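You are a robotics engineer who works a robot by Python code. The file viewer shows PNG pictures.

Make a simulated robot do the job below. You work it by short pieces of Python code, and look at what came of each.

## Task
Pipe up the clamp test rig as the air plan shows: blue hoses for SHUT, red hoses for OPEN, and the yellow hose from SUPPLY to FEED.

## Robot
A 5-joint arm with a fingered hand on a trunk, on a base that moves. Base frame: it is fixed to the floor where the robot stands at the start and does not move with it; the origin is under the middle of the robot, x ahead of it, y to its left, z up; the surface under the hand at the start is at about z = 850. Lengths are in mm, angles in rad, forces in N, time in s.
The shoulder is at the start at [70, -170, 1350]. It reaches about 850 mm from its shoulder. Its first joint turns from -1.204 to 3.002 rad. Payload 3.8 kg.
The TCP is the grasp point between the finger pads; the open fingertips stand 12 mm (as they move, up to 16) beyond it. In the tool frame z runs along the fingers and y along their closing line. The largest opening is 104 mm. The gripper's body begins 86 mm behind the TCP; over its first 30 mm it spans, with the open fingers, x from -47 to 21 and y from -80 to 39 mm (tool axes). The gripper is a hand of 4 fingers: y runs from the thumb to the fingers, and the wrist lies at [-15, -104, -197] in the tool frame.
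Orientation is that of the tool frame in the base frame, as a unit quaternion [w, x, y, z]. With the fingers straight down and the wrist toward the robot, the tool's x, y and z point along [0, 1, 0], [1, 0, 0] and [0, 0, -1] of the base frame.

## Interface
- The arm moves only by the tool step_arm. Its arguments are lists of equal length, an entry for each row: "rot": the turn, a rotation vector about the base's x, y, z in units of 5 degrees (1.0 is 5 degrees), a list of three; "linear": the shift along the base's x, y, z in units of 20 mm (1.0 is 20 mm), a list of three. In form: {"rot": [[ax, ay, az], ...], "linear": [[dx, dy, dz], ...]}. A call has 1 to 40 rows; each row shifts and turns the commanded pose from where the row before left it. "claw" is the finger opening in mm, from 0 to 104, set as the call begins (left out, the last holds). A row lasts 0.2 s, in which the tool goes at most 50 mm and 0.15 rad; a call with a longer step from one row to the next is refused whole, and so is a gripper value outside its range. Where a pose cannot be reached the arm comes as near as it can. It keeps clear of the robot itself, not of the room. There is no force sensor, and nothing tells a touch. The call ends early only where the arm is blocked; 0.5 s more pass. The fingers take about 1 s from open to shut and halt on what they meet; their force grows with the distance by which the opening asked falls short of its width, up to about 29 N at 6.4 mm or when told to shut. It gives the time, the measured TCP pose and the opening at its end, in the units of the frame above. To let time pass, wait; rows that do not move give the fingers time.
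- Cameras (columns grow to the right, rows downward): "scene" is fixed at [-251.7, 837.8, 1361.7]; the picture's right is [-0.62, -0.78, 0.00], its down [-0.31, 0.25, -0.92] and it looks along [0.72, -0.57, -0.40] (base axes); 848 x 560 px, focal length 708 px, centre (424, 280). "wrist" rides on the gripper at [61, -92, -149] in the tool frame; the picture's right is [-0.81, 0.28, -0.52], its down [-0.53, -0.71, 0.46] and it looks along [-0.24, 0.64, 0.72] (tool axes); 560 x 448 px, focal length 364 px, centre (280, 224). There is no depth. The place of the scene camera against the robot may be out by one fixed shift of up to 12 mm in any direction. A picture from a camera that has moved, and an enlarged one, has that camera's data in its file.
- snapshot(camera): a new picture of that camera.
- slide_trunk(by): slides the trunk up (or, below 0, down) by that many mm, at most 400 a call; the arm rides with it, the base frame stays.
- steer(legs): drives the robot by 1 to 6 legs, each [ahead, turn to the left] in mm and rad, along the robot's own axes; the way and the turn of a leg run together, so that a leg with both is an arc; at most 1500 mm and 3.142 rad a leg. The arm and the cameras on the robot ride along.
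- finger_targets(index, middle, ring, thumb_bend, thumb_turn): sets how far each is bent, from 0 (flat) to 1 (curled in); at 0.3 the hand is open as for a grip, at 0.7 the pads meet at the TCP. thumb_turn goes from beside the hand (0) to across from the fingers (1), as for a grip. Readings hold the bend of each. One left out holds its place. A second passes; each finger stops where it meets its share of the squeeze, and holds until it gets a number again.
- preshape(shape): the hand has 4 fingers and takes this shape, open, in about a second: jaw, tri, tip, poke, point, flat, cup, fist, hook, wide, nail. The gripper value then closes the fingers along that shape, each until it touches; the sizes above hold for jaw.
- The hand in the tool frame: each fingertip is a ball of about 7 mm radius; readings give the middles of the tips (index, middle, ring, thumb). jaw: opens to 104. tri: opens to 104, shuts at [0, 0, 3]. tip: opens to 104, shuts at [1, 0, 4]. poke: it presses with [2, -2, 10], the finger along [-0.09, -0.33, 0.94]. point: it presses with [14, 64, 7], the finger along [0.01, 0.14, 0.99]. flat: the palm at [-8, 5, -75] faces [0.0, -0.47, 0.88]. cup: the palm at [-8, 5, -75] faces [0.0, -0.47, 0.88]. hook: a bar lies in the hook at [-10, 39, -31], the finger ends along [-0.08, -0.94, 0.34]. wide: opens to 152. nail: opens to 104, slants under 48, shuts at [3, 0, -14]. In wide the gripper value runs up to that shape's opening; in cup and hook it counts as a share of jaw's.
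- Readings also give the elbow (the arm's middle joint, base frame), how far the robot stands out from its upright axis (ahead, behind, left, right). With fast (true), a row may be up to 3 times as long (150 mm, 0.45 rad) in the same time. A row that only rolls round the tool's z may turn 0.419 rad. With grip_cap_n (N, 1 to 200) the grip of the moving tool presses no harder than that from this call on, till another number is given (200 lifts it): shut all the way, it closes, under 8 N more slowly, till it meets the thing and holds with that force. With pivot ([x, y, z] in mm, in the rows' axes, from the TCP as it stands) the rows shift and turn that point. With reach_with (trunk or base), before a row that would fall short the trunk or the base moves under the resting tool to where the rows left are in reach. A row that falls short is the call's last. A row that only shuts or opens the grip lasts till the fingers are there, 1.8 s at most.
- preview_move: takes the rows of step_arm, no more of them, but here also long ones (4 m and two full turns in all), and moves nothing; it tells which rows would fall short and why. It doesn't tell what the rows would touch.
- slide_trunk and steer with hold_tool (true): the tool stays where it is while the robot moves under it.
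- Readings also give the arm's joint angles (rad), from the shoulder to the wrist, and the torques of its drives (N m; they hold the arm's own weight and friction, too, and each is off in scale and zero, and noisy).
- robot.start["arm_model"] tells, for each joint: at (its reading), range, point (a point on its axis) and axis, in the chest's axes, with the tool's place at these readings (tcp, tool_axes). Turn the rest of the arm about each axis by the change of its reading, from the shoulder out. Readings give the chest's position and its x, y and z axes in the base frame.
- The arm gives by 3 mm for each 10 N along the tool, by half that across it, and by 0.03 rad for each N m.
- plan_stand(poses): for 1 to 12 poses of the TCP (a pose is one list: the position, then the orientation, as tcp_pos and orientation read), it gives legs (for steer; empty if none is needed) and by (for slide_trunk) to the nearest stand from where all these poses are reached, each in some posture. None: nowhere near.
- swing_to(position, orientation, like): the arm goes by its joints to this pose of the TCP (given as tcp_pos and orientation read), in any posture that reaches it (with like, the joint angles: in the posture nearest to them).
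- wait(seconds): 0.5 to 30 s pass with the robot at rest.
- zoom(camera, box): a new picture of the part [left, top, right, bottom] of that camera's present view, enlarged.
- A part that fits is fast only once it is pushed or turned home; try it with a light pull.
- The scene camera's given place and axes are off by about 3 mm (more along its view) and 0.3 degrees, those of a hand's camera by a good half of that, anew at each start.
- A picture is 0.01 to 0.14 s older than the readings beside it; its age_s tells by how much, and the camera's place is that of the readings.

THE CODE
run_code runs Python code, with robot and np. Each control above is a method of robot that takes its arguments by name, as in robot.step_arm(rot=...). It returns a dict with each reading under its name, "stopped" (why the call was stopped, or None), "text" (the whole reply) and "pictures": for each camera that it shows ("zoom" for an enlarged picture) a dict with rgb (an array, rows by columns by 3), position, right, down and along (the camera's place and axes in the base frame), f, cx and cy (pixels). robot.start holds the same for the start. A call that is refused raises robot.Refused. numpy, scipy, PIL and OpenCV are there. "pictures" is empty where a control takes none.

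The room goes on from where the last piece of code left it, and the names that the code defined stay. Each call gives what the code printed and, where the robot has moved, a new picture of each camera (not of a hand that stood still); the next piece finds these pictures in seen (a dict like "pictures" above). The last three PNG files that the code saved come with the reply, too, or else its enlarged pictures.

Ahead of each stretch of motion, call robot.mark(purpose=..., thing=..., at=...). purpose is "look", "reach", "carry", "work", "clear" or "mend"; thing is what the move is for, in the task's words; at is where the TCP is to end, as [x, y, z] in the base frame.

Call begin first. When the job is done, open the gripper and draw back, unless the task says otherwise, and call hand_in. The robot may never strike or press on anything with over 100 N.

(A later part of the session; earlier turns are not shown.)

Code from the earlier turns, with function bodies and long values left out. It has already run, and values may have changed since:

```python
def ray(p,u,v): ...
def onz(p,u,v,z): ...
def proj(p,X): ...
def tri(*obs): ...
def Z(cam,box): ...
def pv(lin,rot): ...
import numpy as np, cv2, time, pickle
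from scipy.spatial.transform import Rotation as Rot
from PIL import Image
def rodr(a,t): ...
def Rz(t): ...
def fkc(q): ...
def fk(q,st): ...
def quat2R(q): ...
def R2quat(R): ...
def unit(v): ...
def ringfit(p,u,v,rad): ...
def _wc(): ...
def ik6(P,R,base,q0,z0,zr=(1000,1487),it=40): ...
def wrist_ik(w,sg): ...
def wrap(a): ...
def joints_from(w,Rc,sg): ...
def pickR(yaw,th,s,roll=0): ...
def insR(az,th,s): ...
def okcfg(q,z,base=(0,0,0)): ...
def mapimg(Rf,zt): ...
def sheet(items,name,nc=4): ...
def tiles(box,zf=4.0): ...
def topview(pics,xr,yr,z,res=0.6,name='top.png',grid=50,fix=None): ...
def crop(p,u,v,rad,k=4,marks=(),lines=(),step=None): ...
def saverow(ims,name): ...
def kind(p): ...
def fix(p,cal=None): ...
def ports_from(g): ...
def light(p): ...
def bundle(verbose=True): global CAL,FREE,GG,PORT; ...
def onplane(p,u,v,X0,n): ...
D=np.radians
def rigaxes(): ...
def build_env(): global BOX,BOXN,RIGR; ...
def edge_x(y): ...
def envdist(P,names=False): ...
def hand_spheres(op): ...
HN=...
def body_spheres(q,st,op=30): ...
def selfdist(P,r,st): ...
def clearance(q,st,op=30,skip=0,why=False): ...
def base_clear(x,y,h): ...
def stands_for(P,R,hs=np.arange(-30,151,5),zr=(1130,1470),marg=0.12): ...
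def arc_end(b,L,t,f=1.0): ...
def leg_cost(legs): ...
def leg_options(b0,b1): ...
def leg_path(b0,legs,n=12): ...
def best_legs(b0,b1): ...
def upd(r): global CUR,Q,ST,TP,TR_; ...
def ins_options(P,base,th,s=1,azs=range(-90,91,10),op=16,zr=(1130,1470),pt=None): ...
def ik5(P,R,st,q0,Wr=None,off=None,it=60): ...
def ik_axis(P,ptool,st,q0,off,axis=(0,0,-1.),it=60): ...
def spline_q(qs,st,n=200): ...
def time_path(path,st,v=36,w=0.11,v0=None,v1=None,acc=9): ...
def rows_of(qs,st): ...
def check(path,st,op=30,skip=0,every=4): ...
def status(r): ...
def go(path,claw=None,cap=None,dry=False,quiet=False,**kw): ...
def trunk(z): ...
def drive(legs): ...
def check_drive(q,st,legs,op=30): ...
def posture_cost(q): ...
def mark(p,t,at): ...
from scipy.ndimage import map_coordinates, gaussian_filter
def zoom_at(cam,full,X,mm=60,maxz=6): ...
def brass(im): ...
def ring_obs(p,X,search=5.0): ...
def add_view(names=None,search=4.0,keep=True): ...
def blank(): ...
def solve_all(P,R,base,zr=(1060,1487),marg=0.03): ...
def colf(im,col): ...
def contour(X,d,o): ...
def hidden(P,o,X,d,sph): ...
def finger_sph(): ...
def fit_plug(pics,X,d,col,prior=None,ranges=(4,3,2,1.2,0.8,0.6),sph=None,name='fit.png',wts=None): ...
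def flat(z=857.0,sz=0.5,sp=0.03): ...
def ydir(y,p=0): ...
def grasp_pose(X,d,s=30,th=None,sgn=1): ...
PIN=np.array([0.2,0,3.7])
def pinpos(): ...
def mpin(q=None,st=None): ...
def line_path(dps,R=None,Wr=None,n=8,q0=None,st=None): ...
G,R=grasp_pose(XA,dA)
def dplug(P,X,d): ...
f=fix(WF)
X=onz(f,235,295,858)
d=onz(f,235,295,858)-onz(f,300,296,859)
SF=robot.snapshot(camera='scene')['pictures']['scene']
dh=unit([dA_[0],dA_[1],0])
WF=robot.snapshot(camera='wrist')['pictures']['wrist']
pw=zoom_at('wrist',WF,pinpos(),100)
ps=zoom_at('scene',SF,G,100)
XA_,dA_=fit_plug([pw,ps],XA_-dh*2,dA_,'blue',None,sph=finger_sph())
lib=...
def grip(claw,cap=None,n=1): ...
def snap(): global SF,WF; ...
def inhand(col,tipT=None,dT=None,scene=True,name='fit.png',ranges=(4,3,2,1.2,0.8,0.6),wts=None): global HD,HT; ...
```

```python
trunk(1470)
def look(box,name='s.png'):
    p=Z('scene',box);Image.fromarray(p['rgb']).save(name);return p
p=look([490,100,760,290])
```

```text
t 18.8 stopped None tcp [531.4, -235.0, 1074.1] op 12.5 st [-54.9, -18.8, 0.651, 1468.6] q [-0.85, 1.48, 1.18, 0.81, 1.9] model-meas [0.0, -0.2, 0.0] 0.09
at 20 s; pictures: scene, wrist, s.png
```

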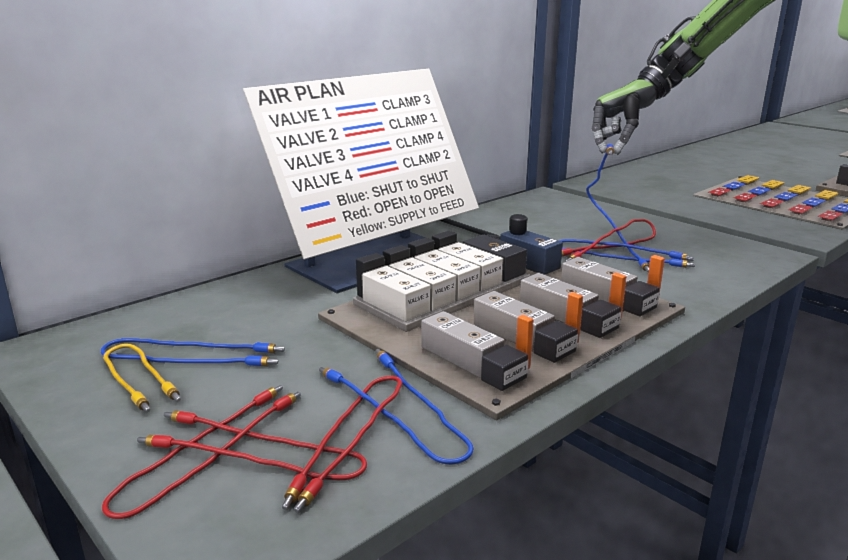

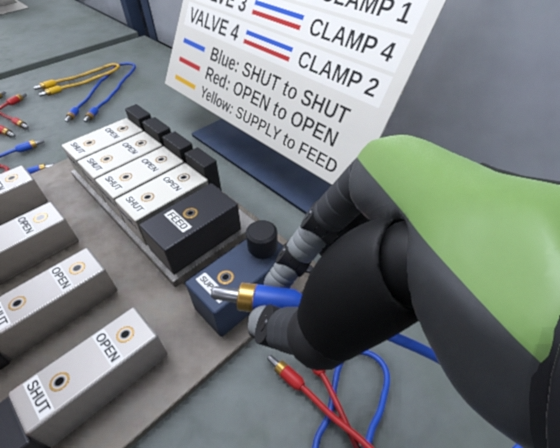

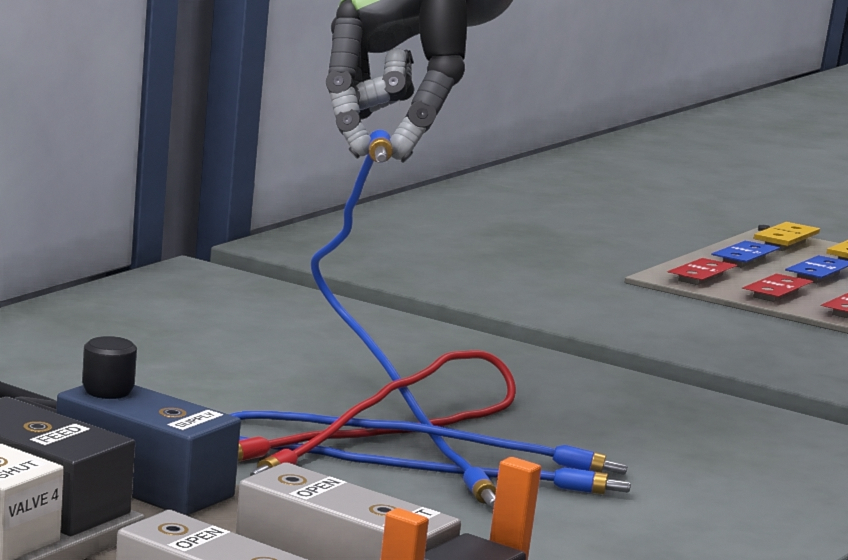

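```python
add_view(keep=True);blank()
for P in ([560,-290,1200],[580,-320,1300],[540,-260,1320],[600,-330,1350]):
    q,e,er=ik5(np.array(P,float),TR_,ST,Q,off=PIN);R_=fk(q,ST)[1];d=R_@HD
    print(P,q,round(e,1),er,'plug yaw',np.degrees(np.arctan2(d[1],d[0])).round(),'pitch',np.degrees(np.arcsin(d[2])).round(),clearance(q,ST,14,0,True))
```

```text
view 3 {'V1O': [1.2, -0.8], 'V2O': [1.2, -0.8], 'V3O': [1.2, -0.8], 'V4O': [1.2, -0.8], 'V1S': [1.3, -0.7], 'V2S': [1.3, -0.8], 'V3S': [1.3, -0.8], 'V4S': [1.3, -0.7], 'C1O': [1.4, -0.7], 'C2O': [1.5, -0.8], 'C3O': [1.6, -0.8], 'C4O': [1.7, -0.7], 'C3S': [1.7, -0.8], 'C4S': [1.8, -0.7], 'FEED': [1.3, -0.7], 'SUP': [1.4, -0.6]}
[560, -290, 1200] [-0.79  1.61  0.75  1.4   2.07] 0.1 [-5.46 -5.23 -6.05] plug yaw 139.0 pitch 1.0 (292.0, 'itip', 'knob', 'self', 258, 'ua')
[580, -320, 1300] [-0.73  1.71  0.47  1.67  2.18] 0.1 [-4.48 -4.88 -5.64] plug yaw 139.0 pitch 0.0 (304.8, 'rmcp', 'wall', 'self', 255, 'ua')
[540, -260, 1320] [-0.68  1.74  0.66  1.8   2.26] 0.2 [-13.17 -14.84 -17.61] plug yaw 151.0 pitch 14.0 (315.5, 'wrist', 'wall', 'self', 254, 'ua')
[600, -330, 1350] [-0.71  1.78  0.34  1.72  2.24] 0.0 [-1.6  -2.05 -2.33] plug yaw 135.0 pitch -4.0 (290.2, 'rmcp', 'wall', 'self', 252, 'ua')
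at 20 s; pictures: n.png
```

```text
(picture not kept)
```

```python
path=line_path([np.array([572,-308,1285.])-pinpos()],n=12);check(path,ST,14)
go(path,v=25)
p=look([450,0,848,290])
```

```text
line_path: end off by 0.1 [-6.  -6.3 -7.4]
path: min clear (168.1, 'itip', 'knob') at 0.0 self 256 z 1074.0 1288.0 len 230.0
t 23.6 stopped None tcp [575.1, -310.4, 1288.2] op 12.3 st [-56.4, -19.7, 0.651, 1468.7] q [-0.74, 1.7, 0.53, 1.66, 2.17] model-meas [-2.4, -0.3, 0.7] 0.19
   joints allow a turn about the tool's z of : [0.0, 0.0]
   rows 13 end err [1.3, -0.4, 0.6] [-0.37, -0.07, 0.4]
at 25 s; pictures: scene, wrist, s.png
```

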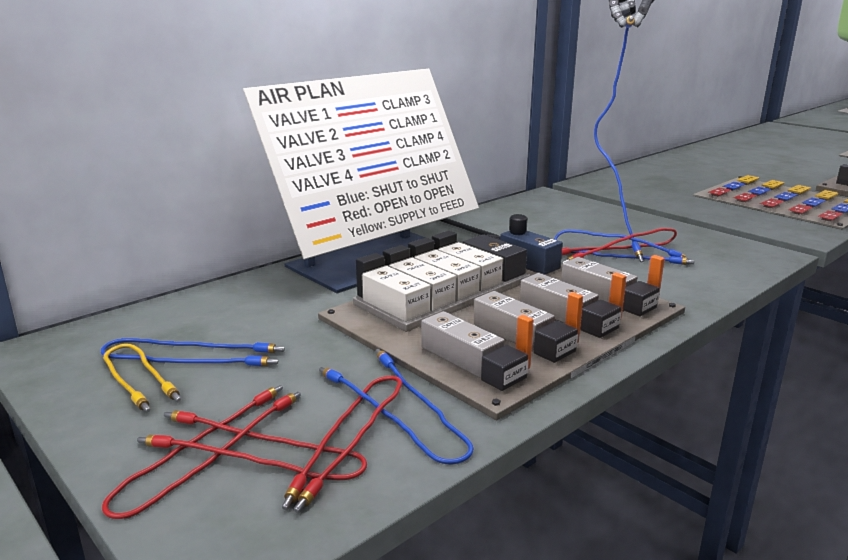

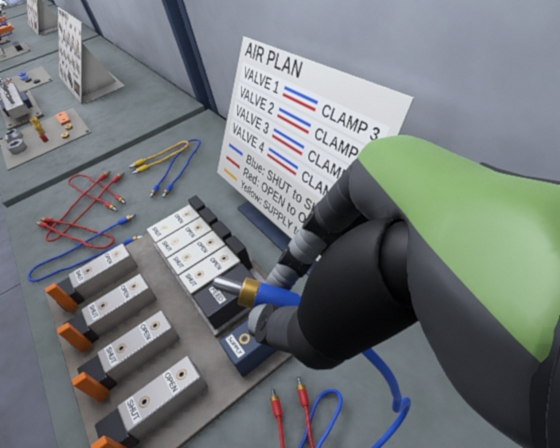

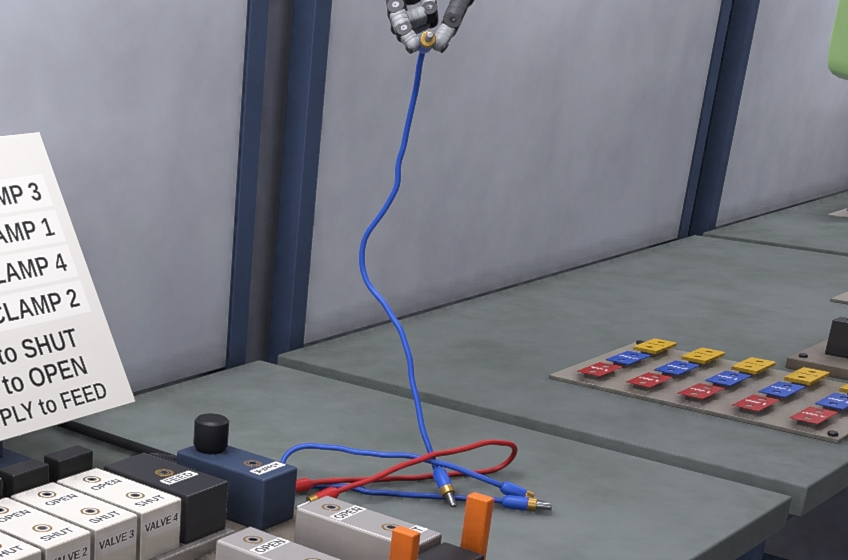

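```python
inhand('blue',[29,-5,15],[0.9,-0.15,0.42],ranges=(6,4,3,2,1.2,0.8))
p=look([550,195,710,290])
```

```text
fit n [53, 61] med err 0.09 tip [552.0, -287.4, 1295.1] yaw 133.6 pitch 15.5
in hand: tip [28.7, -2.2, 16.6] theta 26.4 side -2.3 s 31.5 off [0.3, 0.2, -0.5]
at 25 s; pictures: fit.png, s.png
```

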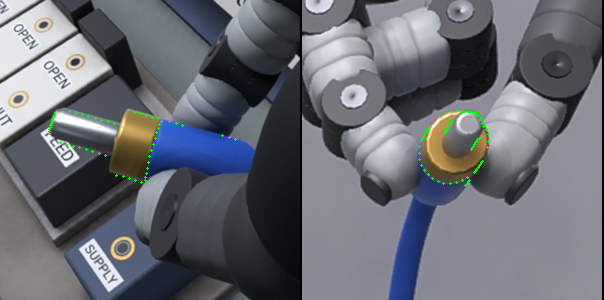

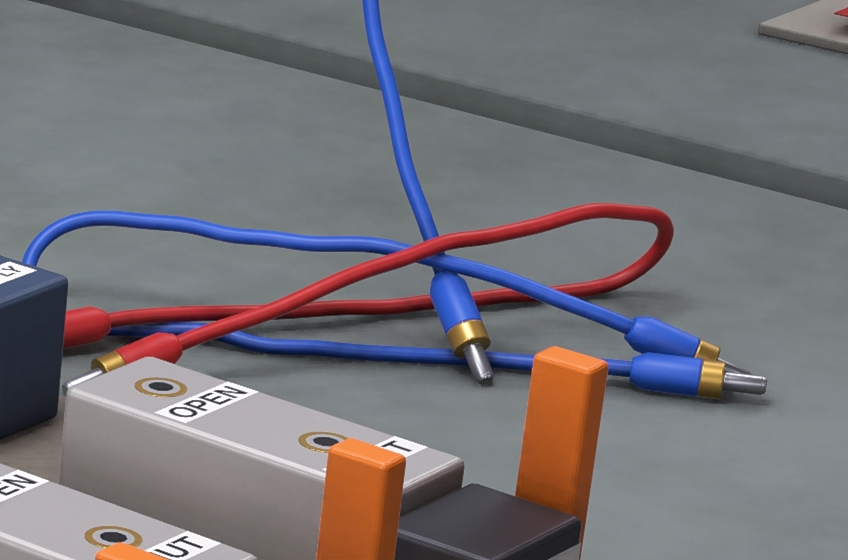

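```python
f=fix(p);XF=onz(f,486,381,854);print('free tip',XF)
q,e,er=ik5(np.array([590,-345,1345.]),TR_,ST,Q,off=PIN);print(q,e,er,clearance(q,ST,14,0,True))
path=spline_q([Q,q],ST);go(path,v=16,acc=6)
inhand('blue',ranges=(6,4,3,2,1.2,0.8),scene=False)
p=look([550,185,730,290])
```

```text
free tip [ 477.21 -300.43  854.  ]
[-0.72  1.76  0.3   1.75  2.21] 0.07033523769398402 [3.92 4.83 5.52] (301.7, 'rmcp', 'wall', 'self', 253, 'ua')
t 26.9 stopped None tcp [593.0, -346.6, 1348.1] op 0.0 st [-56.6, -19.9, 0.651, 1468.4] q [-0.71, 1.75, 0.3, 1.75, 2.21] model-meas [-1.9, -0.2, 0.4] 0.02
   joints allow a turn about the tool's z of : [0.0, 0.0]
   rows 7 end err [-0.7, -0.1, 0.9] [0.36, -0.09, -0.09]
fit n [13] med err 0.01 tip [572.5, -335.4, 1391.5] yaw 154.4 pitch 65.7
in hand: tip [42.6, -9.7, -22.7] theta -32.4 side -11.0 s 50.4 off [-0.0, 0.2, -0.1]
at 27 s; pictures: scene, wrist, fit.png, s.png
```

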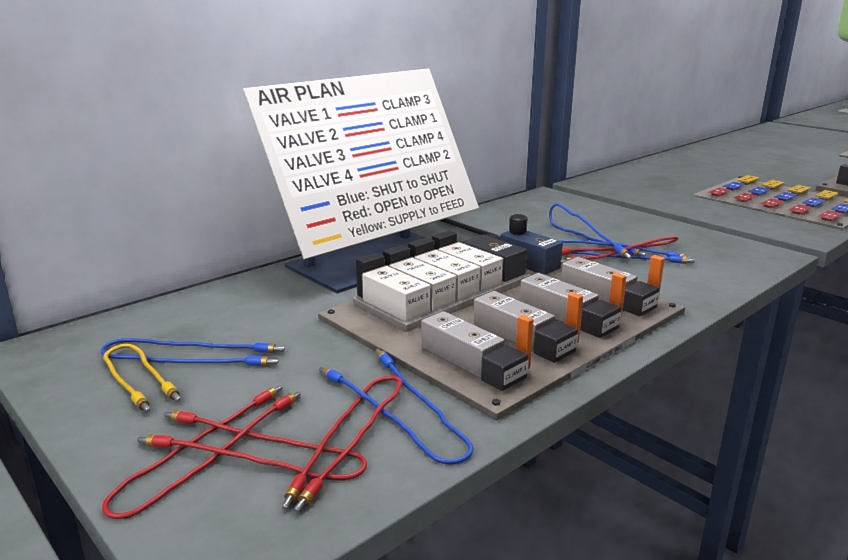

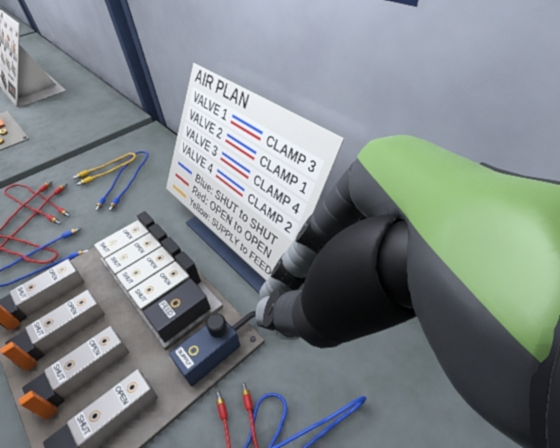

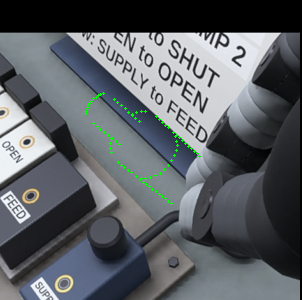

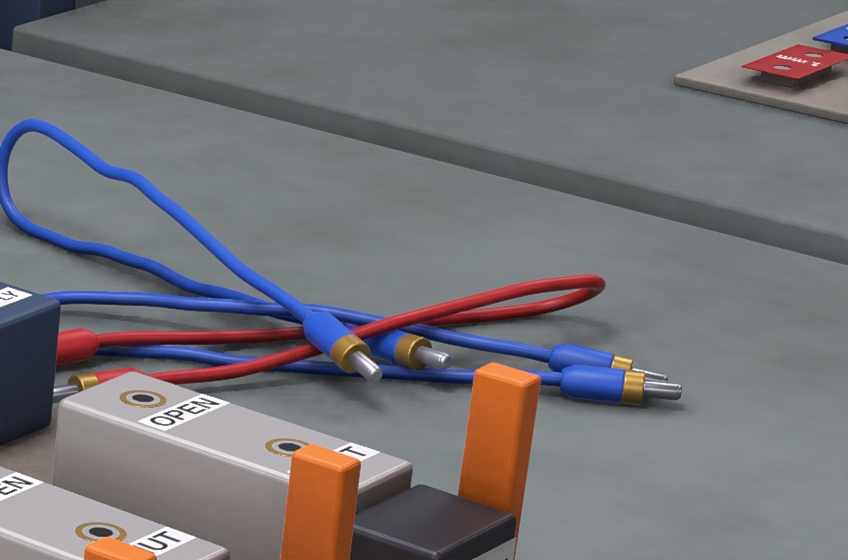

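```python
print(CUR['text'])
snap()
p1=look([590,222,696,292],'s1.png')
TRs=tiles([530,190,720,290],6)
topview(TRs,(330,830),(-520,-130),854,0.6,'tr.png',fix=fix);
pw=Z('wrist',[190,350,400,448]);Image.fromarray(pw['rgb']).save('w.png')
```

```text
t: 26.9
tcp_pos: [593.0, -346.6, 1348.1]
orientation: [-0.274, 0.432, 0.847, 0.144]
opening: 0.0
shape: tip
bend: [0.7, 0.94, 0.96, 0.7, 1.0]
fingertips: [[2.3, 4.3, 4.6], [-10.3, -3.0, -49.5], [-25.5, -6.9, -58.2], [-0.8, -4.1, 2.7]]
joint angles: [-0.709, 1.754, 0.0, 0.302, 0.0, 1.749, 2.211]
joint torques: [3.85, 17.16, -0.67, -3.37, -0.15, 0.36, 0.07]
elbow: [353.7, -336.6, 1496.3]
joints allow a turn about the tool's z of: [0.0, 0.0]
trunk travel left (down, up): [-922.0, 18.0]
robot x, y, heading: [-54.7, -16.6, 0.649]
stands out: [358.0, 272.0, 309.0, 834.0]
chest position: [-56.6, -19.9, 1468.4]
chest axes: [[0.7956, 0.6059, 0.0001], [-0.6059, 0.7956, 0.0004], [0.0001, -0.0004, 1.0]]
at 27 s; pictures: s1.png, tr.png, w.png
```

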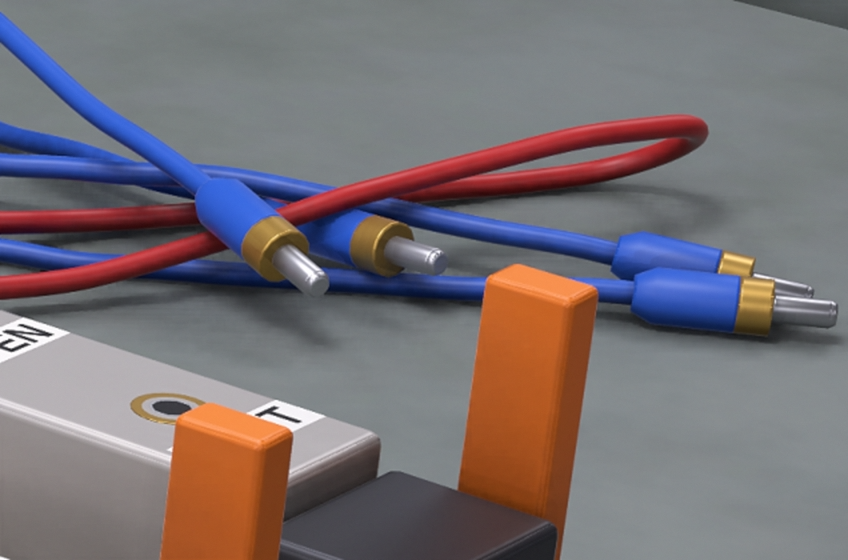

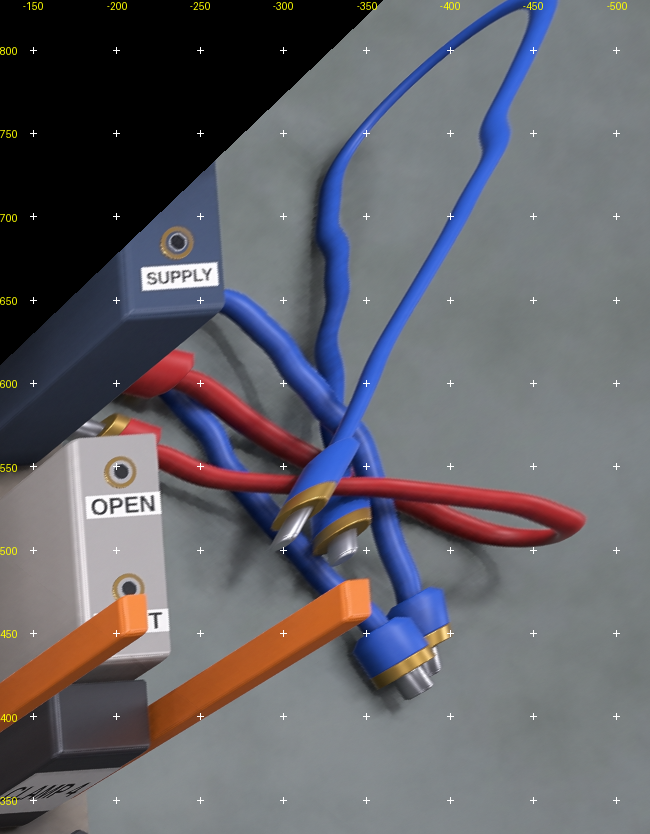

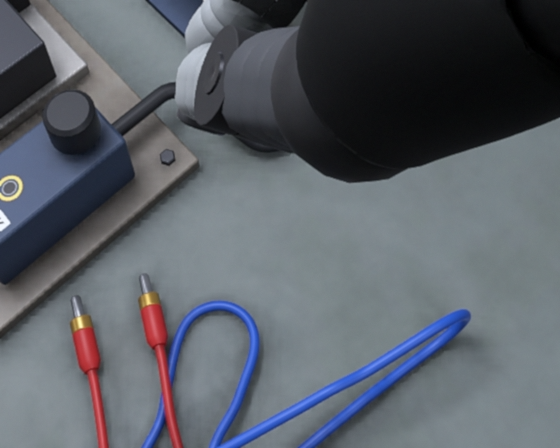

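```python
f=fix(p1);X=onz(f,317,284,868);d=X-onz(f,212,195,878)
XA,dA=fit_plug([p1],X,d,'blue',lambda X,d:[((X-d*30)[2]-875)/2])
TH=D(44)
lib = r'''
def rank_stands(G,R,port=None,n=8,zr=(1130,1440),hs=np.arange(-30,151,5),azs=range(-60,81,10),th=None,op=24,filt=None):
    S=stands_for(G-R@PIN,R,hs,zr)
    if filt is not None: S=S[filt(S)]
    if not len(S): print('no stand');return S
    c=np.array([leg_cost(leg_options(ST,s)[0])+abs(s[3]-ST[3])/800+posture_cost(s[4:]) for s in S]);out=[]
    for i in np.argsort(c):
        s=S[i]
        if any(np.hypot(*(s[:2]-o[:2]))<50 and abs(s[2]-o[2])<0.15 for o in out): continue
        L=best_legs(ST,s);cl=clearance(s[4:],s[:4],op,2,True)
        if L is None or cl[4]<15: continue
        out.append(s)
        io=ins_options(PORT[port]+[0,0,18],s[:3],TH if th is None else th,azs=azs) if port else []
        print(len(out)-1,round(c[i],2),s[:4].round(2).tolist(),s[4:].round(2).tolist(),np.round(L,2).tolist(),cl[:3],[(a,round(z),round(k)) for a,z,q,k in io])
        if len(out)>=n:break
    return np.array(out)
'''
open('lib15.py','w').write(lib); exec(lib)
G,R=grasp_pose(XA,dA);print(G,solve_all(G-R@PIN,R,ST))
SS=rank_stands(G,R,'C4S')
```

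```text
fit n [66] med err 0.08 tip [482.2, -267.4, 867.7] yaw 161.0 pitch -10.2
[ 510.17 -277.    873.06] [(array([-1.01,  1.76,  0.84,  1.53,  1.61]), np.float64(1162.680242447131))]
0 1.54 [-28.68, -1.06, 0.52, 1156.81] [-1.0, 1.87, 0.97, 1.47, 1.6] [[33.7, -0.11]] (28.1, 'idip', 'table') [(20, 1357, 4), (30, 1351, 11), (40, 1342, 15), (50, 1332, 8), (60, 1321, 3)]
1 1.75 [73.13, 37.73, 0.17, 1134.52] [-0.94, 2.14, 1.33, 1.31, 1.57] [[143.24, -0.47]] (28.0, 'idip', 'table') [(30, 1284, 11), (40, 1282, 15), (50, 1275, 8), (60, 1265, 3)]
2 1.82 [-70.92, -32.25, 0.7, 1157.74] [-1.0, 1.74, 0.79, 1.56, 1.63] [[0.0, 0.06], [-18.91, 0.0]] (28.1, 'idip', 'table') [(20, 1398, 4), (30, 1385, 11), (40, 1372, 15), (50, 1359, 8), (60, 1345, 3)]
3 2.06 [24.75, 26.16, 0.35, 1158.58] [-1.0, 1.99, 1.15, 1.38, 1.56] [[93.77, -0.27], [0.0, -0.03]] (28.0, 'idip', 'table') [(20, 1325, 4), (30, 1323, 11), (40, 1317, 15), (50, 1310, 8), (60, 1301, 3)]
4 2.13 [114.91, 8.51, 0.09, 1131.74] [-0.88, 2.21, 1.57, 1.15, 1.59] [[0.0, -0.41], [174.02, -0.15]] (28.0, 'idip', 'table') []
5 2.22 [-109.41, -84.57, 0.79, 1134.23] [-0.94, 1.74, 0.73, 1.58, 1.73] [[0.0, 0.34], [-83.63, -0.2]] (28.1, 'idip', 'table') [(20, 1386, 4), (30, 1374, 11), (40, 1361, 15), (50, 1347, 8), (60, 1332, 3)]
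6 2.39 [145.38, 54.32, 0.0, 1139.92] [-0.94, 2.25, 1.51, 1.22, 1.5] [[218.41, -0.6], [0.0, -0.05]] (28.0, 'idip', 'table') [(60, 1254, 3)]
7 2.44 [166.82, -2.76, 0.0, 1143.51] [-0.88, 2.27, 1.75, 1.01, 1.55] [[0.0, -0.5], [224.29, -0.15]] (28.0, 'idip', 'table') []
at 27 s; pictures: fit.png
```

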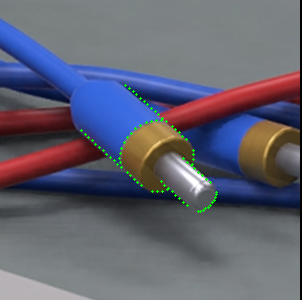

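```python
lib = r'''
def Wpick(d):
    dh=unit([d[0],d[1],0]);return np.diag([4,1.0,1.8])@np.array([dh,np.cross([0,0,1.],dh),[0,0,1.]])
def plan_hover(G,R,d,base,back=45,up=42,zpref=None,qpref=None):
    sol=solve_all(G-R@PIN,R,base,(1090,1480))
    if not sol: print('no exact solution');return None
    qg,zg=min(sol,key=lambda s:posture_cost(s[0])+(np.abs(s[0]-qpref).sum() if qpref is not None else 0))
    st=np.r_[base[:3],zg];dh=unit([d[0],d[1],0])
    qh,e,er=ik5(G-dh*back+[0,0,up],R,st,qg,None,PIN)
    print('grasp q',qg.round(2),'z',round(zg),clearance(qg,st,28,2,True)[:3],'hover',qh.round(2),round(e,1),er.round(),clearance(qh,st,28,0,True))
    return qh,zg,qg
'''
open('lib16.py','w').write(lib); exec(lib)
qh,zg,qg=plan_hover(G,R,dA,ST,45,50)
path=spline_q([Q,qh],ST);cl=check(path,ST,30)
if cl[0]>30:
    mark('mend','blue hose',G)
    go(path,claw=30);trunk(zg)
    snap();pw=zoom_at('wrist',WF,G+dA*8,110);ps=zoom_at('scene',SF,G,100)
    XA,dA=fit_plug([pw,p1],XA,dA,'blue',None,(8,6,4,3,2,1.2,0.8),sph=finger_sph())
```

```text
grasp q [-1.01  1.76  0.84  1.53  1.61] z 1163 (27.9, 'idip', 'table') hover [-0.97  1.83  0.67  1.61  1.67] 0.0 [3. 4. 2.] (64.9, 'itip', 'table', 'self', 250, 'ua')
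path: min clear (300.2, 'rmcp', 'wall') at 0.22 self 250 z 1232.0 1349.0 len 135.0
t 29.7 stopped None tcp [556.8, -290.5, 1231.8] op 27.1 st [-56.5, -19.7, 0.651, 1468.4] q [-0.97, 1.82, 0.67, 1.61, 1.67] model-meas [-2.1, -1.2, 0.0] 0.08
   joints allow a turn about the tool's z of : [0.0, 0.0]
   rows 10 end err [0.4, 1.5, 0.3] [0.09, 0.16, -0.31]
t 33.7 stopped None tcp [555.0, -290.0, 926.2] op 27.1 st [-56.0, -18.1, 0.651, 1167.9] q [-0.98, 1.82, 0.68, 1.6, 1.66] model-meas [-0.0, -0.4, 1.0] 0.16
fit n [87, 50] med err 0.1 tip [484.4, -268.4, 868.0] yaw 161.5 pitch -10.4
at 34 s; pictures: scene, wrist, fit.png
```

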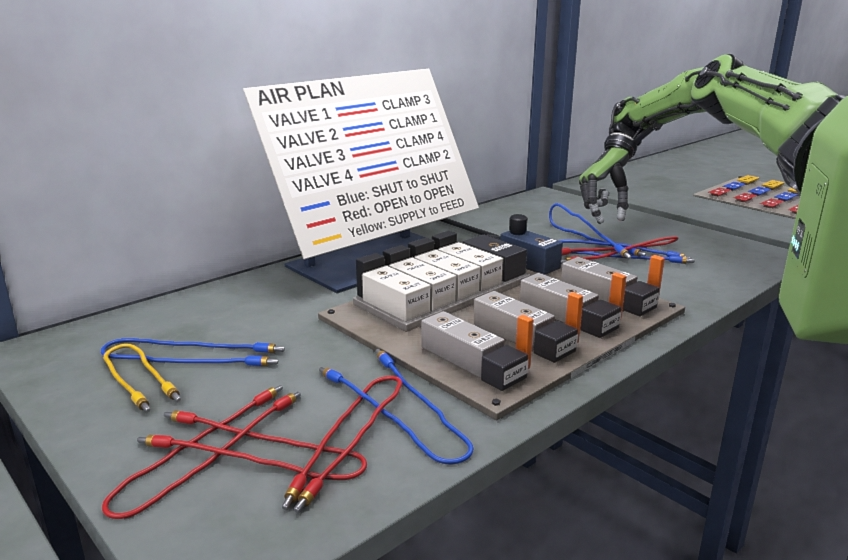

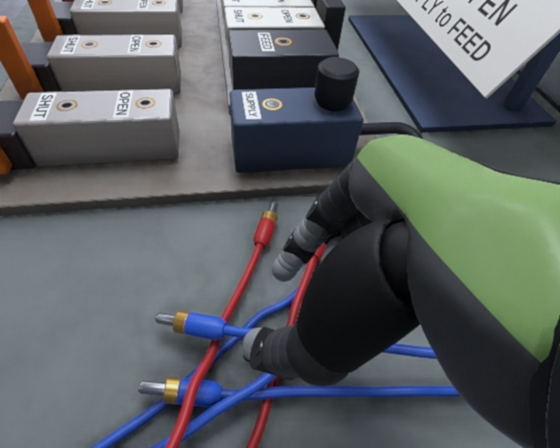

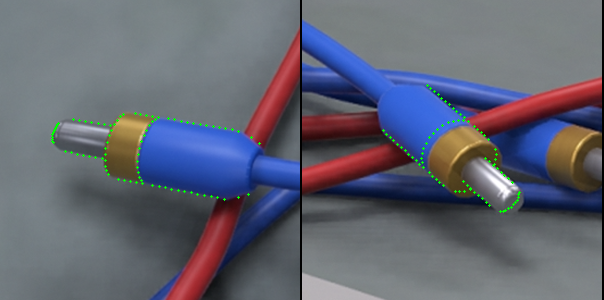

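```python
lib = r'''
def approach(G,R,d,via=None,v=18):
    """pinch point to G; the last part comes down nearly straight"""
    dp=G-pinpos();dh=unit([d[0],d[1],0]);Wr=Wpick(d)
    via=[dp-dh*4+[0,0,15]] if via is None else via
    qs=[Q]
    for a in via+[dp]:
        Rm=Rot.from_matrix(R@TR_.T).as_matrix()@fk(Q,ST)[1]
        q,e,er=ik5(mpin()+a,Rm,ST,qs[-1],Wr,PIN);qs.append(q)
    print('approach end',round(e,1),'roll/pitch/yaw err',(np.array([dh,np.cross([0,0,1.],dh),[0,0,1.]])@er).round(1))
    path=spline_q(qs,ST);check(path,ST,28,2)
    return go(path,v=v,acc=6,v1=4)
def rel(col,X,d,prior=None,scene=True,name='fit.png',ranges=(4,3,2,1.2,0.8,0.6)):
    snap();c=X-d*22;pics=[zoom_at('wrist',WF,c,85)]+([zoom_at('scene',SF,c,90)] if scene else [])
    X,d=fit_plug([p for p in pics if p is not None],X,d,col,prior,ranges,finger_sph(),name)
    T=np.array(CUR['fingertips'])@TR_.T+TP;out=[]
    side=unit(np.cross(d,[0,0,1.]));upv=np.cross(side,d)
    for t in (T[0],T[3]): out.append([round(float(a),1) for a in ((X-t)@d,(t-X)@side,(t-X)@upv)])
    print('index s/side/up',out[0],'thumb',out[1],'axis in tool',(TR_.T@d).round(2));return X,d
'''
open('lib17.py','w').write(lib); exec(lib)
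G,R=grasp_pose(XA,dA,29);G=G+R[:,2]*2.0
approach(G,R,dA)
XA,dA=rel('blue',XA,dA)
```

```text
approach end 0.0 roll/pitch/yaw err [-0.  -0.8  0.1]
path: min clear (27.5, 'idip', 'table') at 1.0 self 250 z 876.0 927.0 len 70.0
t 35.7 stopped None tcp [514.3, -278.3, 875.3] op 27.1 st [-56.0, -18.6, 0.651, 1162.5] q [-1.02, 1.76, 0.84, 1.53, 1.59] model-meas [-1.5, -0.4, -0.7] 0.1
   joints allow a turn about the tool's z of : [0.0, 0.0]
   rows 8 end err [1.9, -0.5, 0.7] [0.24, 0.24, 0.03]
fit n [31, 63] med err 0.15 tip [485.2, -277.8, 868.6] yaw 164.0 pitch -10.3
index s/side/up [26.8, 29.8, -2.1] thumb [25.9, -15.4, 0.1] axis in tool [ 0.73 -0.04  0.69]
at 36 s; pictures: scene, wrist, fit.png
```

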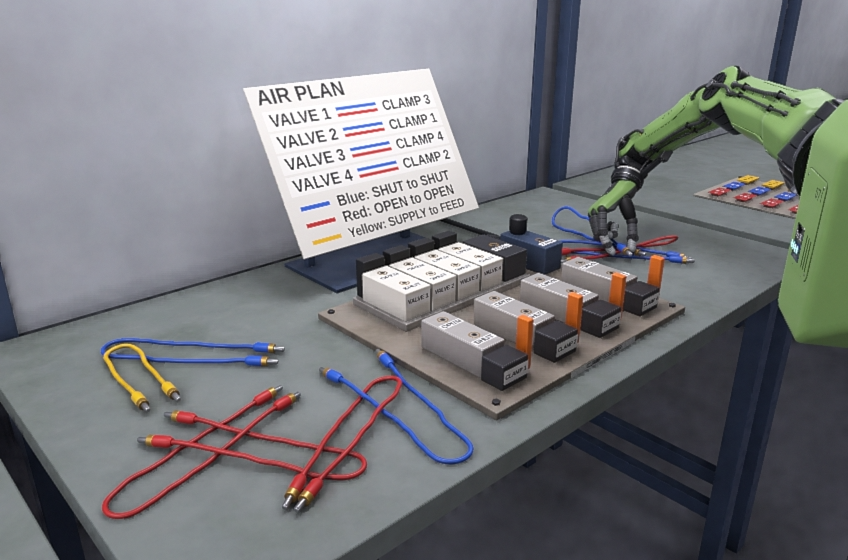

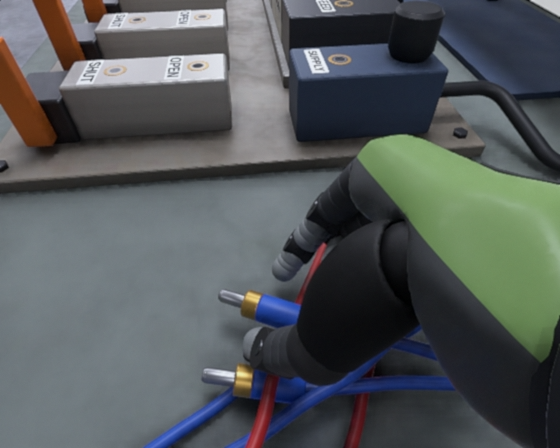

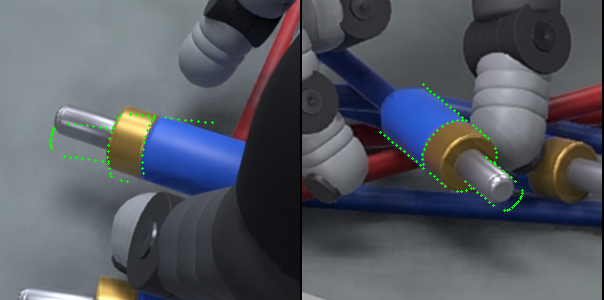

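```python
lib = r'''
def coarse(pics,X,d,col,sph=None,sp=(6,6,2.5),sa=0.2,N=2500,zlock=False):
    rng=np.random.default_rng(1);F=[]
    for p in pics:
        f=fix(p);k=f['f']/((X-f['position'])@f['along']);im=gaussian_filter(p['rgb'].astype(float),(0.5*k,0.5*k,0))
        c=np.clip(colf(im,col)*1.8,0,1);b=np.clip(brass(im)*2.5,0,1)
        if col=='yellow':
            c=np.clip((colf(im,col)-0.45)*4,0,1);b=np.clip(b-0.6*c,0,1)
        vis=np.ones(c.shape,np.float32)
        if sph is not None:
            dp=(X-d*25-f['position'])@f['along']
            for cc,r in zip(*sph):
                z=(cc-f['position'])@f['along']
                if 25<z<dp-3: cv2.circle(vis,tuple(int(a) for a in proj(f,cc)),int(r*f['f']/z),0,-1)
        F.append((f,c,b,vis))
    S=[(s,o,1,-.5) for s in (26,30,34,38,42) for o in (-5,0,5)]+[(s,o,-.7,1.6) for s in (17.5,20.5) for o in (-5,0,5)]
    S+=[(s,o,-.8,0) for s in (26,31,36,41) for o in (-9.5,9.5)]+[(19,o,0,-1) for o in (-9.5,9.5)]+[(s,0,-.6,-.6) for s in (2,6,10)]
    S=np.array(S,float);C0=X-d*23
    def score(C,dd):
        t=0
        for f,c,b,vis in F:
            v=f['position']-C;e2=np.cross(dd,v);e2/=np.linalg.norm(e2,axis=1)[:,None];e1=np.cross(e2,dd)
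            P=C[:,None]-dd[:,None]*(S[:,0]-23)[None,:,None]+e2[:,None]*S[None,:,1,None]+e1[:,None]*(np.sqrt(np.maximum(49-S[:,1]**2,0))*np.where(S[:,0]>15,1,.5))[None,:,None]
            uv=proj(f,P)-.5;g=lambda A:map_coordinates(A,[uv[...,1],uv[...,0]],order=1)
            t=t+((g(c)*S[:,2]+g(b)*S[:,3])*g(vis)).sum(1)
        return t-0.3*(((C-C0)/np.array(sp))**2).sum(1)-0.3*((dd-d)**2).sum(1)/sa**2
    C=C0[None];dd=d[None]
    for sc in (1,.5,.3,.15,.08):
        i=rng.integers(0,len(C),N);C2=C[i]+rng.normal(size=(N,3))*np.array(sp)*sc;d2=dd[i]+rng.normal(size=(N,3))*sa*sc*np.array([1,1,.15 if zlock else 1]);d2/=np.linalg.norm(d2,axis=1)[:,None]
        C2=np.vstack([C,C2]);d2=np.vstack([dd,d2]);o=np.argsort(-score(C2,d2))[:25];C,dd=C2[o],d2[o]
    return C[0]+dd[0]*23,dd[0]
_fit0=globals().get('_fit0',fit_plug)
def fit_plug(pics,X,d,col,prior=None,ranges=None,sph=None,name='fit.png',wts=None,sp=(5,5,2.5),sa=0.17,zlock=False):
    X,d=coarse(pics,np.array(X,float),unit(d),col,sph,sp,sa,zlock=zlock)
    return _fit0(pics,X,d,col,prior,(2.5,1.5,1.2,0.8,0.6),sph,name,wts)
'''
open('lib18.py','w').write(lib); exec(lib)
XA,dA=rel('blue',XA,dA)
```

```text
fit n [55, 73] med err 0.08 tip [485.8, -274.9, 870.9] yaw 157.1 pitch -4.8
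index s/side/up [23.5, 29.9, -1.6] thumb [27.9, -15.1, 0.1] axis in tool [0.79 0.08 0.61]
at 36 s; pictures: fit.png
```

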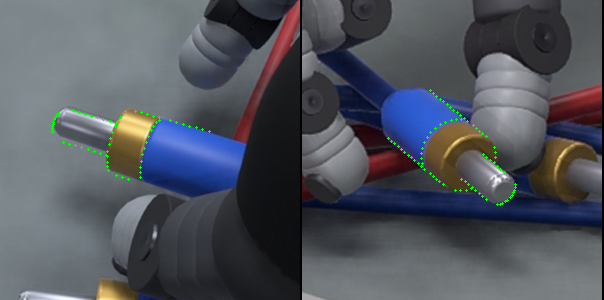

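```python
side=unit(np.cross(dA,[0,0,1.]))
go(line_path([-dA*3.5-side*3+[0,0,-1.5]],n=2),quiet=True)
grip(0,n=1)
print(CUR['bend'])
inhand('blue',PIN+unit([0.76,0.02,0.65])*29,[0.76,0.02,0.65])
r=upd(robot.wait(seconds=0.5));print(r['opening'],r['bend'],r['fingertips'])
```

```text
grip 4.4 [2.9, 0.8, 1.0] [-4.3, -4.5, 0.2] tcp [515.4, -283.0, 872.5] None
[0.72, 0.97, 0.99, 0.68, 1.0]
fit n [16, 9] med err 0.42 tip [499.2, -268.0, 863.9] yaw 157.2 pitch -48.3
in hand: tip [12.5, 8.9, 18.0] theta 80.6 side 2.7 s 19.8 off [-10.0, -9.8, 2.1]
1.8 [0.72, 1.0, 1.0, 0.68, 1.0] [[3.0, -1.2, 2.3], [-7.7, -2.2, -59.6], [-24.7, -3.7, -66.4], [-5.3, -4.6, -0.7]]
at 40 s; pictures: scene, wrist, fit.png
```

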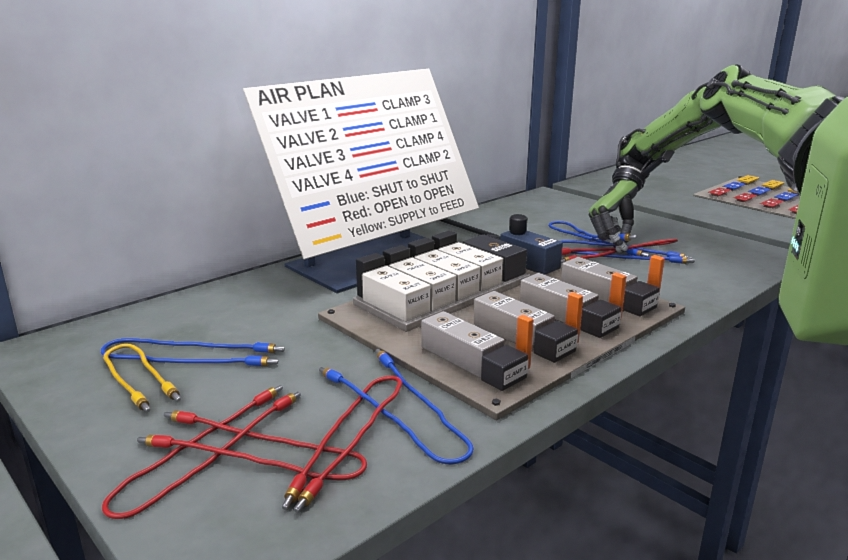

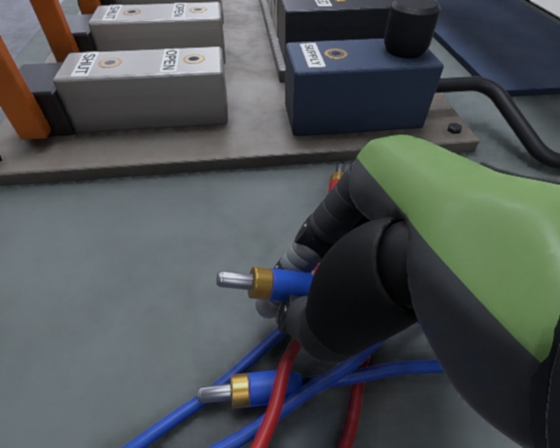

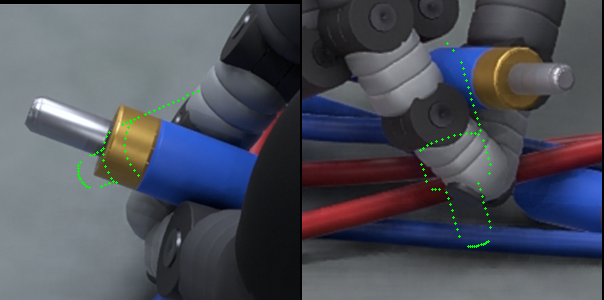

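```python
snap();ps=zoom_at('scene',SF,TP+[0,0,15],110);Image.fromarray(ps['rgb']).save('s.png')
pw=zoom_at('wrist',WF,TP,110);Image.fromarray(pw['rgb']).save('w.png')
```

```text
at 40 s; pictures: s.png, w.png
```

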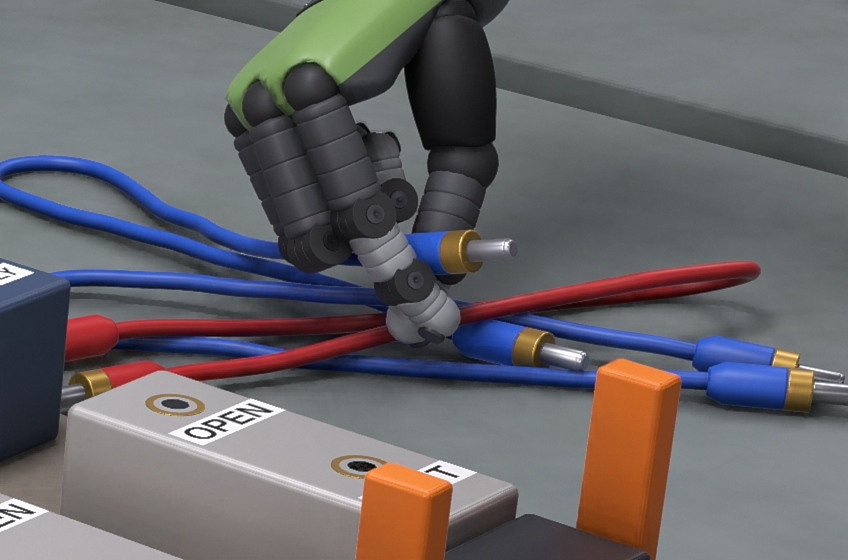

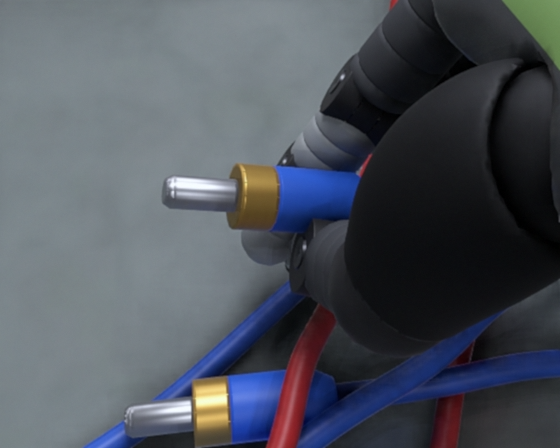

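```python
grip(28)
print(CUR['bend'],CUR['fingertips'])
snap();ps=zoom_at('scene',SF,TP+[0,0,15],110);Image.fromarray(ps['rgb']).save('s.png')
XA,dA=rel('blue',XA,dA)
```

```text
grip 27.9 [0.6, 21.9, 3.6] [-0.2, -22.4, 3.2] tcp [515.5, -283.1, 872.6] None
[0.58, 0.93, 0.95, 0.59, 1.0] [[0.6, 21.9, 3.6], [-8.4, -3.8, -46.2], [-24.4, -6.9, -55.5], [-0.2, -22.4, 3.2]]
fit n [48, 59] med err 0.09 tip [490.7, -274.4, 875.7] yaw 156.4 pitch 5.0
index s/side/up [22.5, 23.5, -3.9] thumb [26.8, -20.6, -3.5] axis in tool [0.89 0.08 0.46]
at 42 s; pictures: scene, wrist, s.png, fit.png
```

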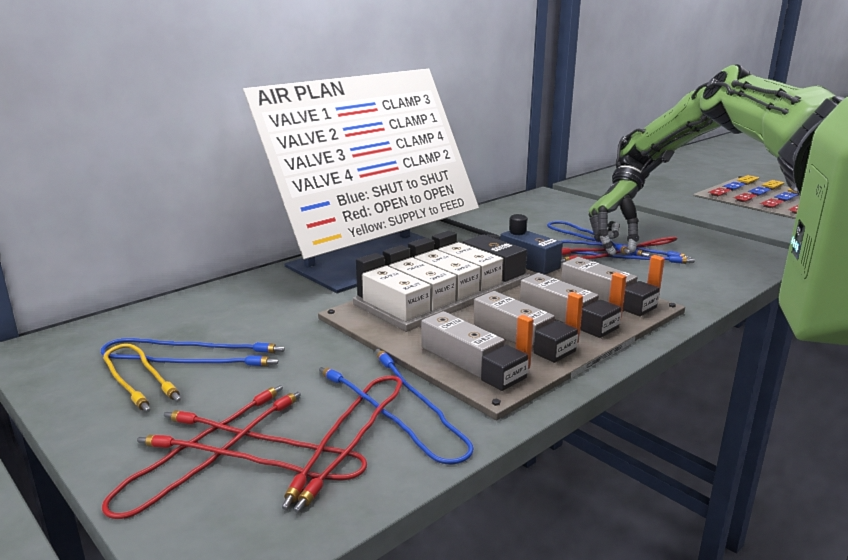

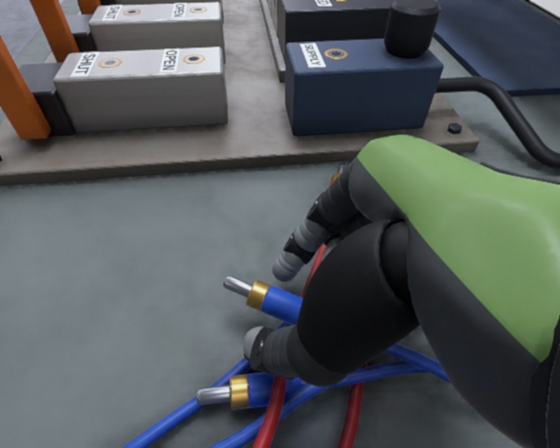

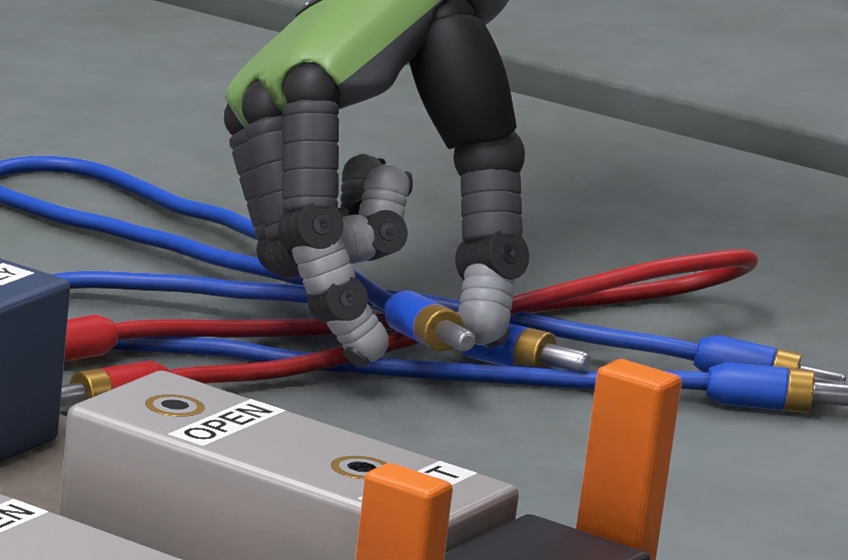

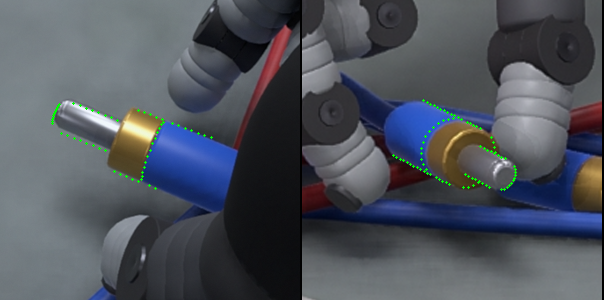

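```python
for th in (25,30,35,40,45):
    print(th,[(a,round(z),round(k)) for a,z,q,k in ins_options(PORT['C4S']+[0,0,18],ST[:3],D(th),azs=range(-10,81,10))])
for th in (30,35,40):
    TH=D(th);G,R=grasp_pose(XA,dA,30)
    q,e,er=ik5(G,R,ST,Q,Wpick(dA),PIN);print(th,q,e,er,[(q.round(2),round(z)) for q,z in solve_all(G-R@PIN,R,ST)])
blank()
```

```text
25 []
30 [(30, 1384, 3)]
35 [(30, 1383, 5), (40, 1366, 5)]
40 [(30, 1381, 8), (40, 1367, 12), (50, 1353, 4)]
45 [(10, 1405, 2), (20, 1390, 5), (30, 1379, 12), (40, 1367, 16), (50, 1355, 9), (60, 1343, 4)]
30 [-0.98  1.73  0.81  1.5   1.65] 0.018967776191646354 [0.91 1.97 0.29] [(array([-0.97,  1.74,  0.78,  1.57,  1.69]), 1146)]
35 [-0.98  1.73  0.81  1.5   1.66] 0.06022311498234425 [2.87 6.24 0.93] [(array([-0.93,  1.77,  0.69,  1.73,  1.79]), 1100)]
40 [-0.98  1.72  0.81  1.5   1.67] 0.1018265709268516 [ 4.84 10.5   1.59] []
at 42 s; pictures: n.png
```

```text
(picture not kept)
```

```python
for th in (25,29,35):
  for az in (20,30,40,50):
    R=insR(D(az),D(th),1);P=PORT['C4S']+[0,0,15]-R@PIN
    S=hand_spheres(14);d,n=envdist(S[:,:3]@R.T+P,True);d=d-S[:,3]
    print(th,az,[(HN[i],n[i],round(d[i])) for i in np.argsort(d)[:5]])
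blank()
```

```text
25 20 [('thenar', 'lever4', -5), ('tmcp', 'lever4', -1), ('palm3', 'lever4', 1), ('tbase', 'lever4', 5), ('ttip', 'C4', 7)]
25 30 [('palm3', 'lever4', -2), ('imcp', 'lever4', 2), ('thenar', 'lever4', 3), ('ttip', 'C4', 7), ('itip', 'C4', 8)]
25 40 [('imcp', 'lever4', -8), ('palm3', 'lever4', 4), ('iprox', 'lever4', 5), ('ttip', 'C4', 7), ('itip', 'C4', 8)]
25 50 [('imcp', 'lever4', -9), ('iprox', 'lever4', -7), ('ttip', 'C4', 7), ('ipip', 'lever4', 7), ('itip', 'C4', 8)]
29 20 [('thenar', 'lever4', -6), ('tmcp', 'lever4', 0), ('palm3', 'lever4', 5), ('ttip', 'C4', 7), ('tbase', 'lever4', 7)]
29 30 [('thenar', 'lever4', 3), ('palm3', 'lever4', 3), ('imcp', 'lever4', 4), ('ttip', 'C4', 7), ('itip', 'C4', 8)]
29 40 [('imcp', 'lever4', -3), ('iprox', 'lever4', 6), ('palm3', 'lever4', 7), ('ttip', 'C4', 7), ('itip', 'C4', 8)]
29 50 [('iprox', 'lever4', -6), ('imcp', 'lever4', -3), ('ttip', 'C4', 7), ('itip', 'C4', 8), ('ipip', 'lever4', 8)]
35 20 [('thenar', 'lever4', -3), ('tmcp', 'lever4', 2), ('ttip', 'C4', 7), ('itip', 'C4', 8), ('tbase', 'lever4', 12)]
35 30 [('thenar', 'lever4', 4), ('ttip', 'C4', 7), ('itip', 'C4', 8), ('imcp', 'lever4', 10), ('tmcp', 'lever4', 11)]
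35 40 [('imcp', 'lever4', 4), ('ttip', 'C4', 7), ('iprox', 'lever4', 8), ('itip', 'C4', 8), ('thenar', 'lever4', 14)]
35 50 [('iprox', 'lever4', -2), ('imcp', 'lever4', 4), ('ttip', 'C4', 7), ('itip', 'C4', 8), ('ipip', 'lever4', 9)]
at 42 s; pictures: n.png
```

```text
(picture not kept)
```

```python
for th in (25,30,35):
    print(th,[(a,round(z),round(k),q.round(1).tolist()) for a,z,q,k in ins_options(PORT['V4S']+[0,0,16],ST[:3],D(th),azs=range(-40,81,10),zr=(1090,1480))])
blank()
```

```text
25 [(-10, 1253, 5, [-0.1, 0.4, 2.1, -0.9, -0.8]), (20, 1100, 11, [-0.3, 1.7, 2.2, -0.3, 0.3]), (30, 1119, 11, [-0.4, 1.7, 2.1, 0.0, 0.2]), (40, 1105, 11, [-0.3, 1.7, 2.0, 0.3, 0.2])]
30 [(-10, 1367, 11, [-0.1, 0.3, 1.8, -0.6, -0.9]), (20, 1104, 12, [-0.3, 1.8, 2.2, -0.2, 0.4]), (30, 1117, 12, [-0.4, 1.8, 2.1, 0.1, 0.3]), (40, 1099, 12, [-0.3, 1.8, 1.9, 0.3, 0.3])]
35 [(20, 1110, 13, [-0.4, 1.9, 2.1, -0.2, 0.5]), (30, 1115, 13, [-0.4, 1.9, 2.0, 0.1, 0.4]), (40, 1091, 13, [-0.4, 1.9, 1.9, 0.4, 0.4])]
at 42 s; pictures: n.png
```

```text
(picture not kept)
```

```python
side=unit(np.cross(dA,[0,0,1.]));upv=np.cross(side,dA)
go(line_path([-dA*5.5+upv*3.4-side*1.0],n=2),quiet=True)
XA,dA=rel('blue',XA,dA,name=None)
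```

```text
fit n [60, 60] med err 0.09 tip [489.1, -273.9, 872.7] yaw 156.4 pitch 2.2
index s/side/up [31.0, 21.9, 0.4] thumb [34.5, -21.5, 1.5] axis in tool [0.87 0.08 0.49]
at 42 s; pictures: scene, wrist, 193_zoom.png, 194_zoom.png
```

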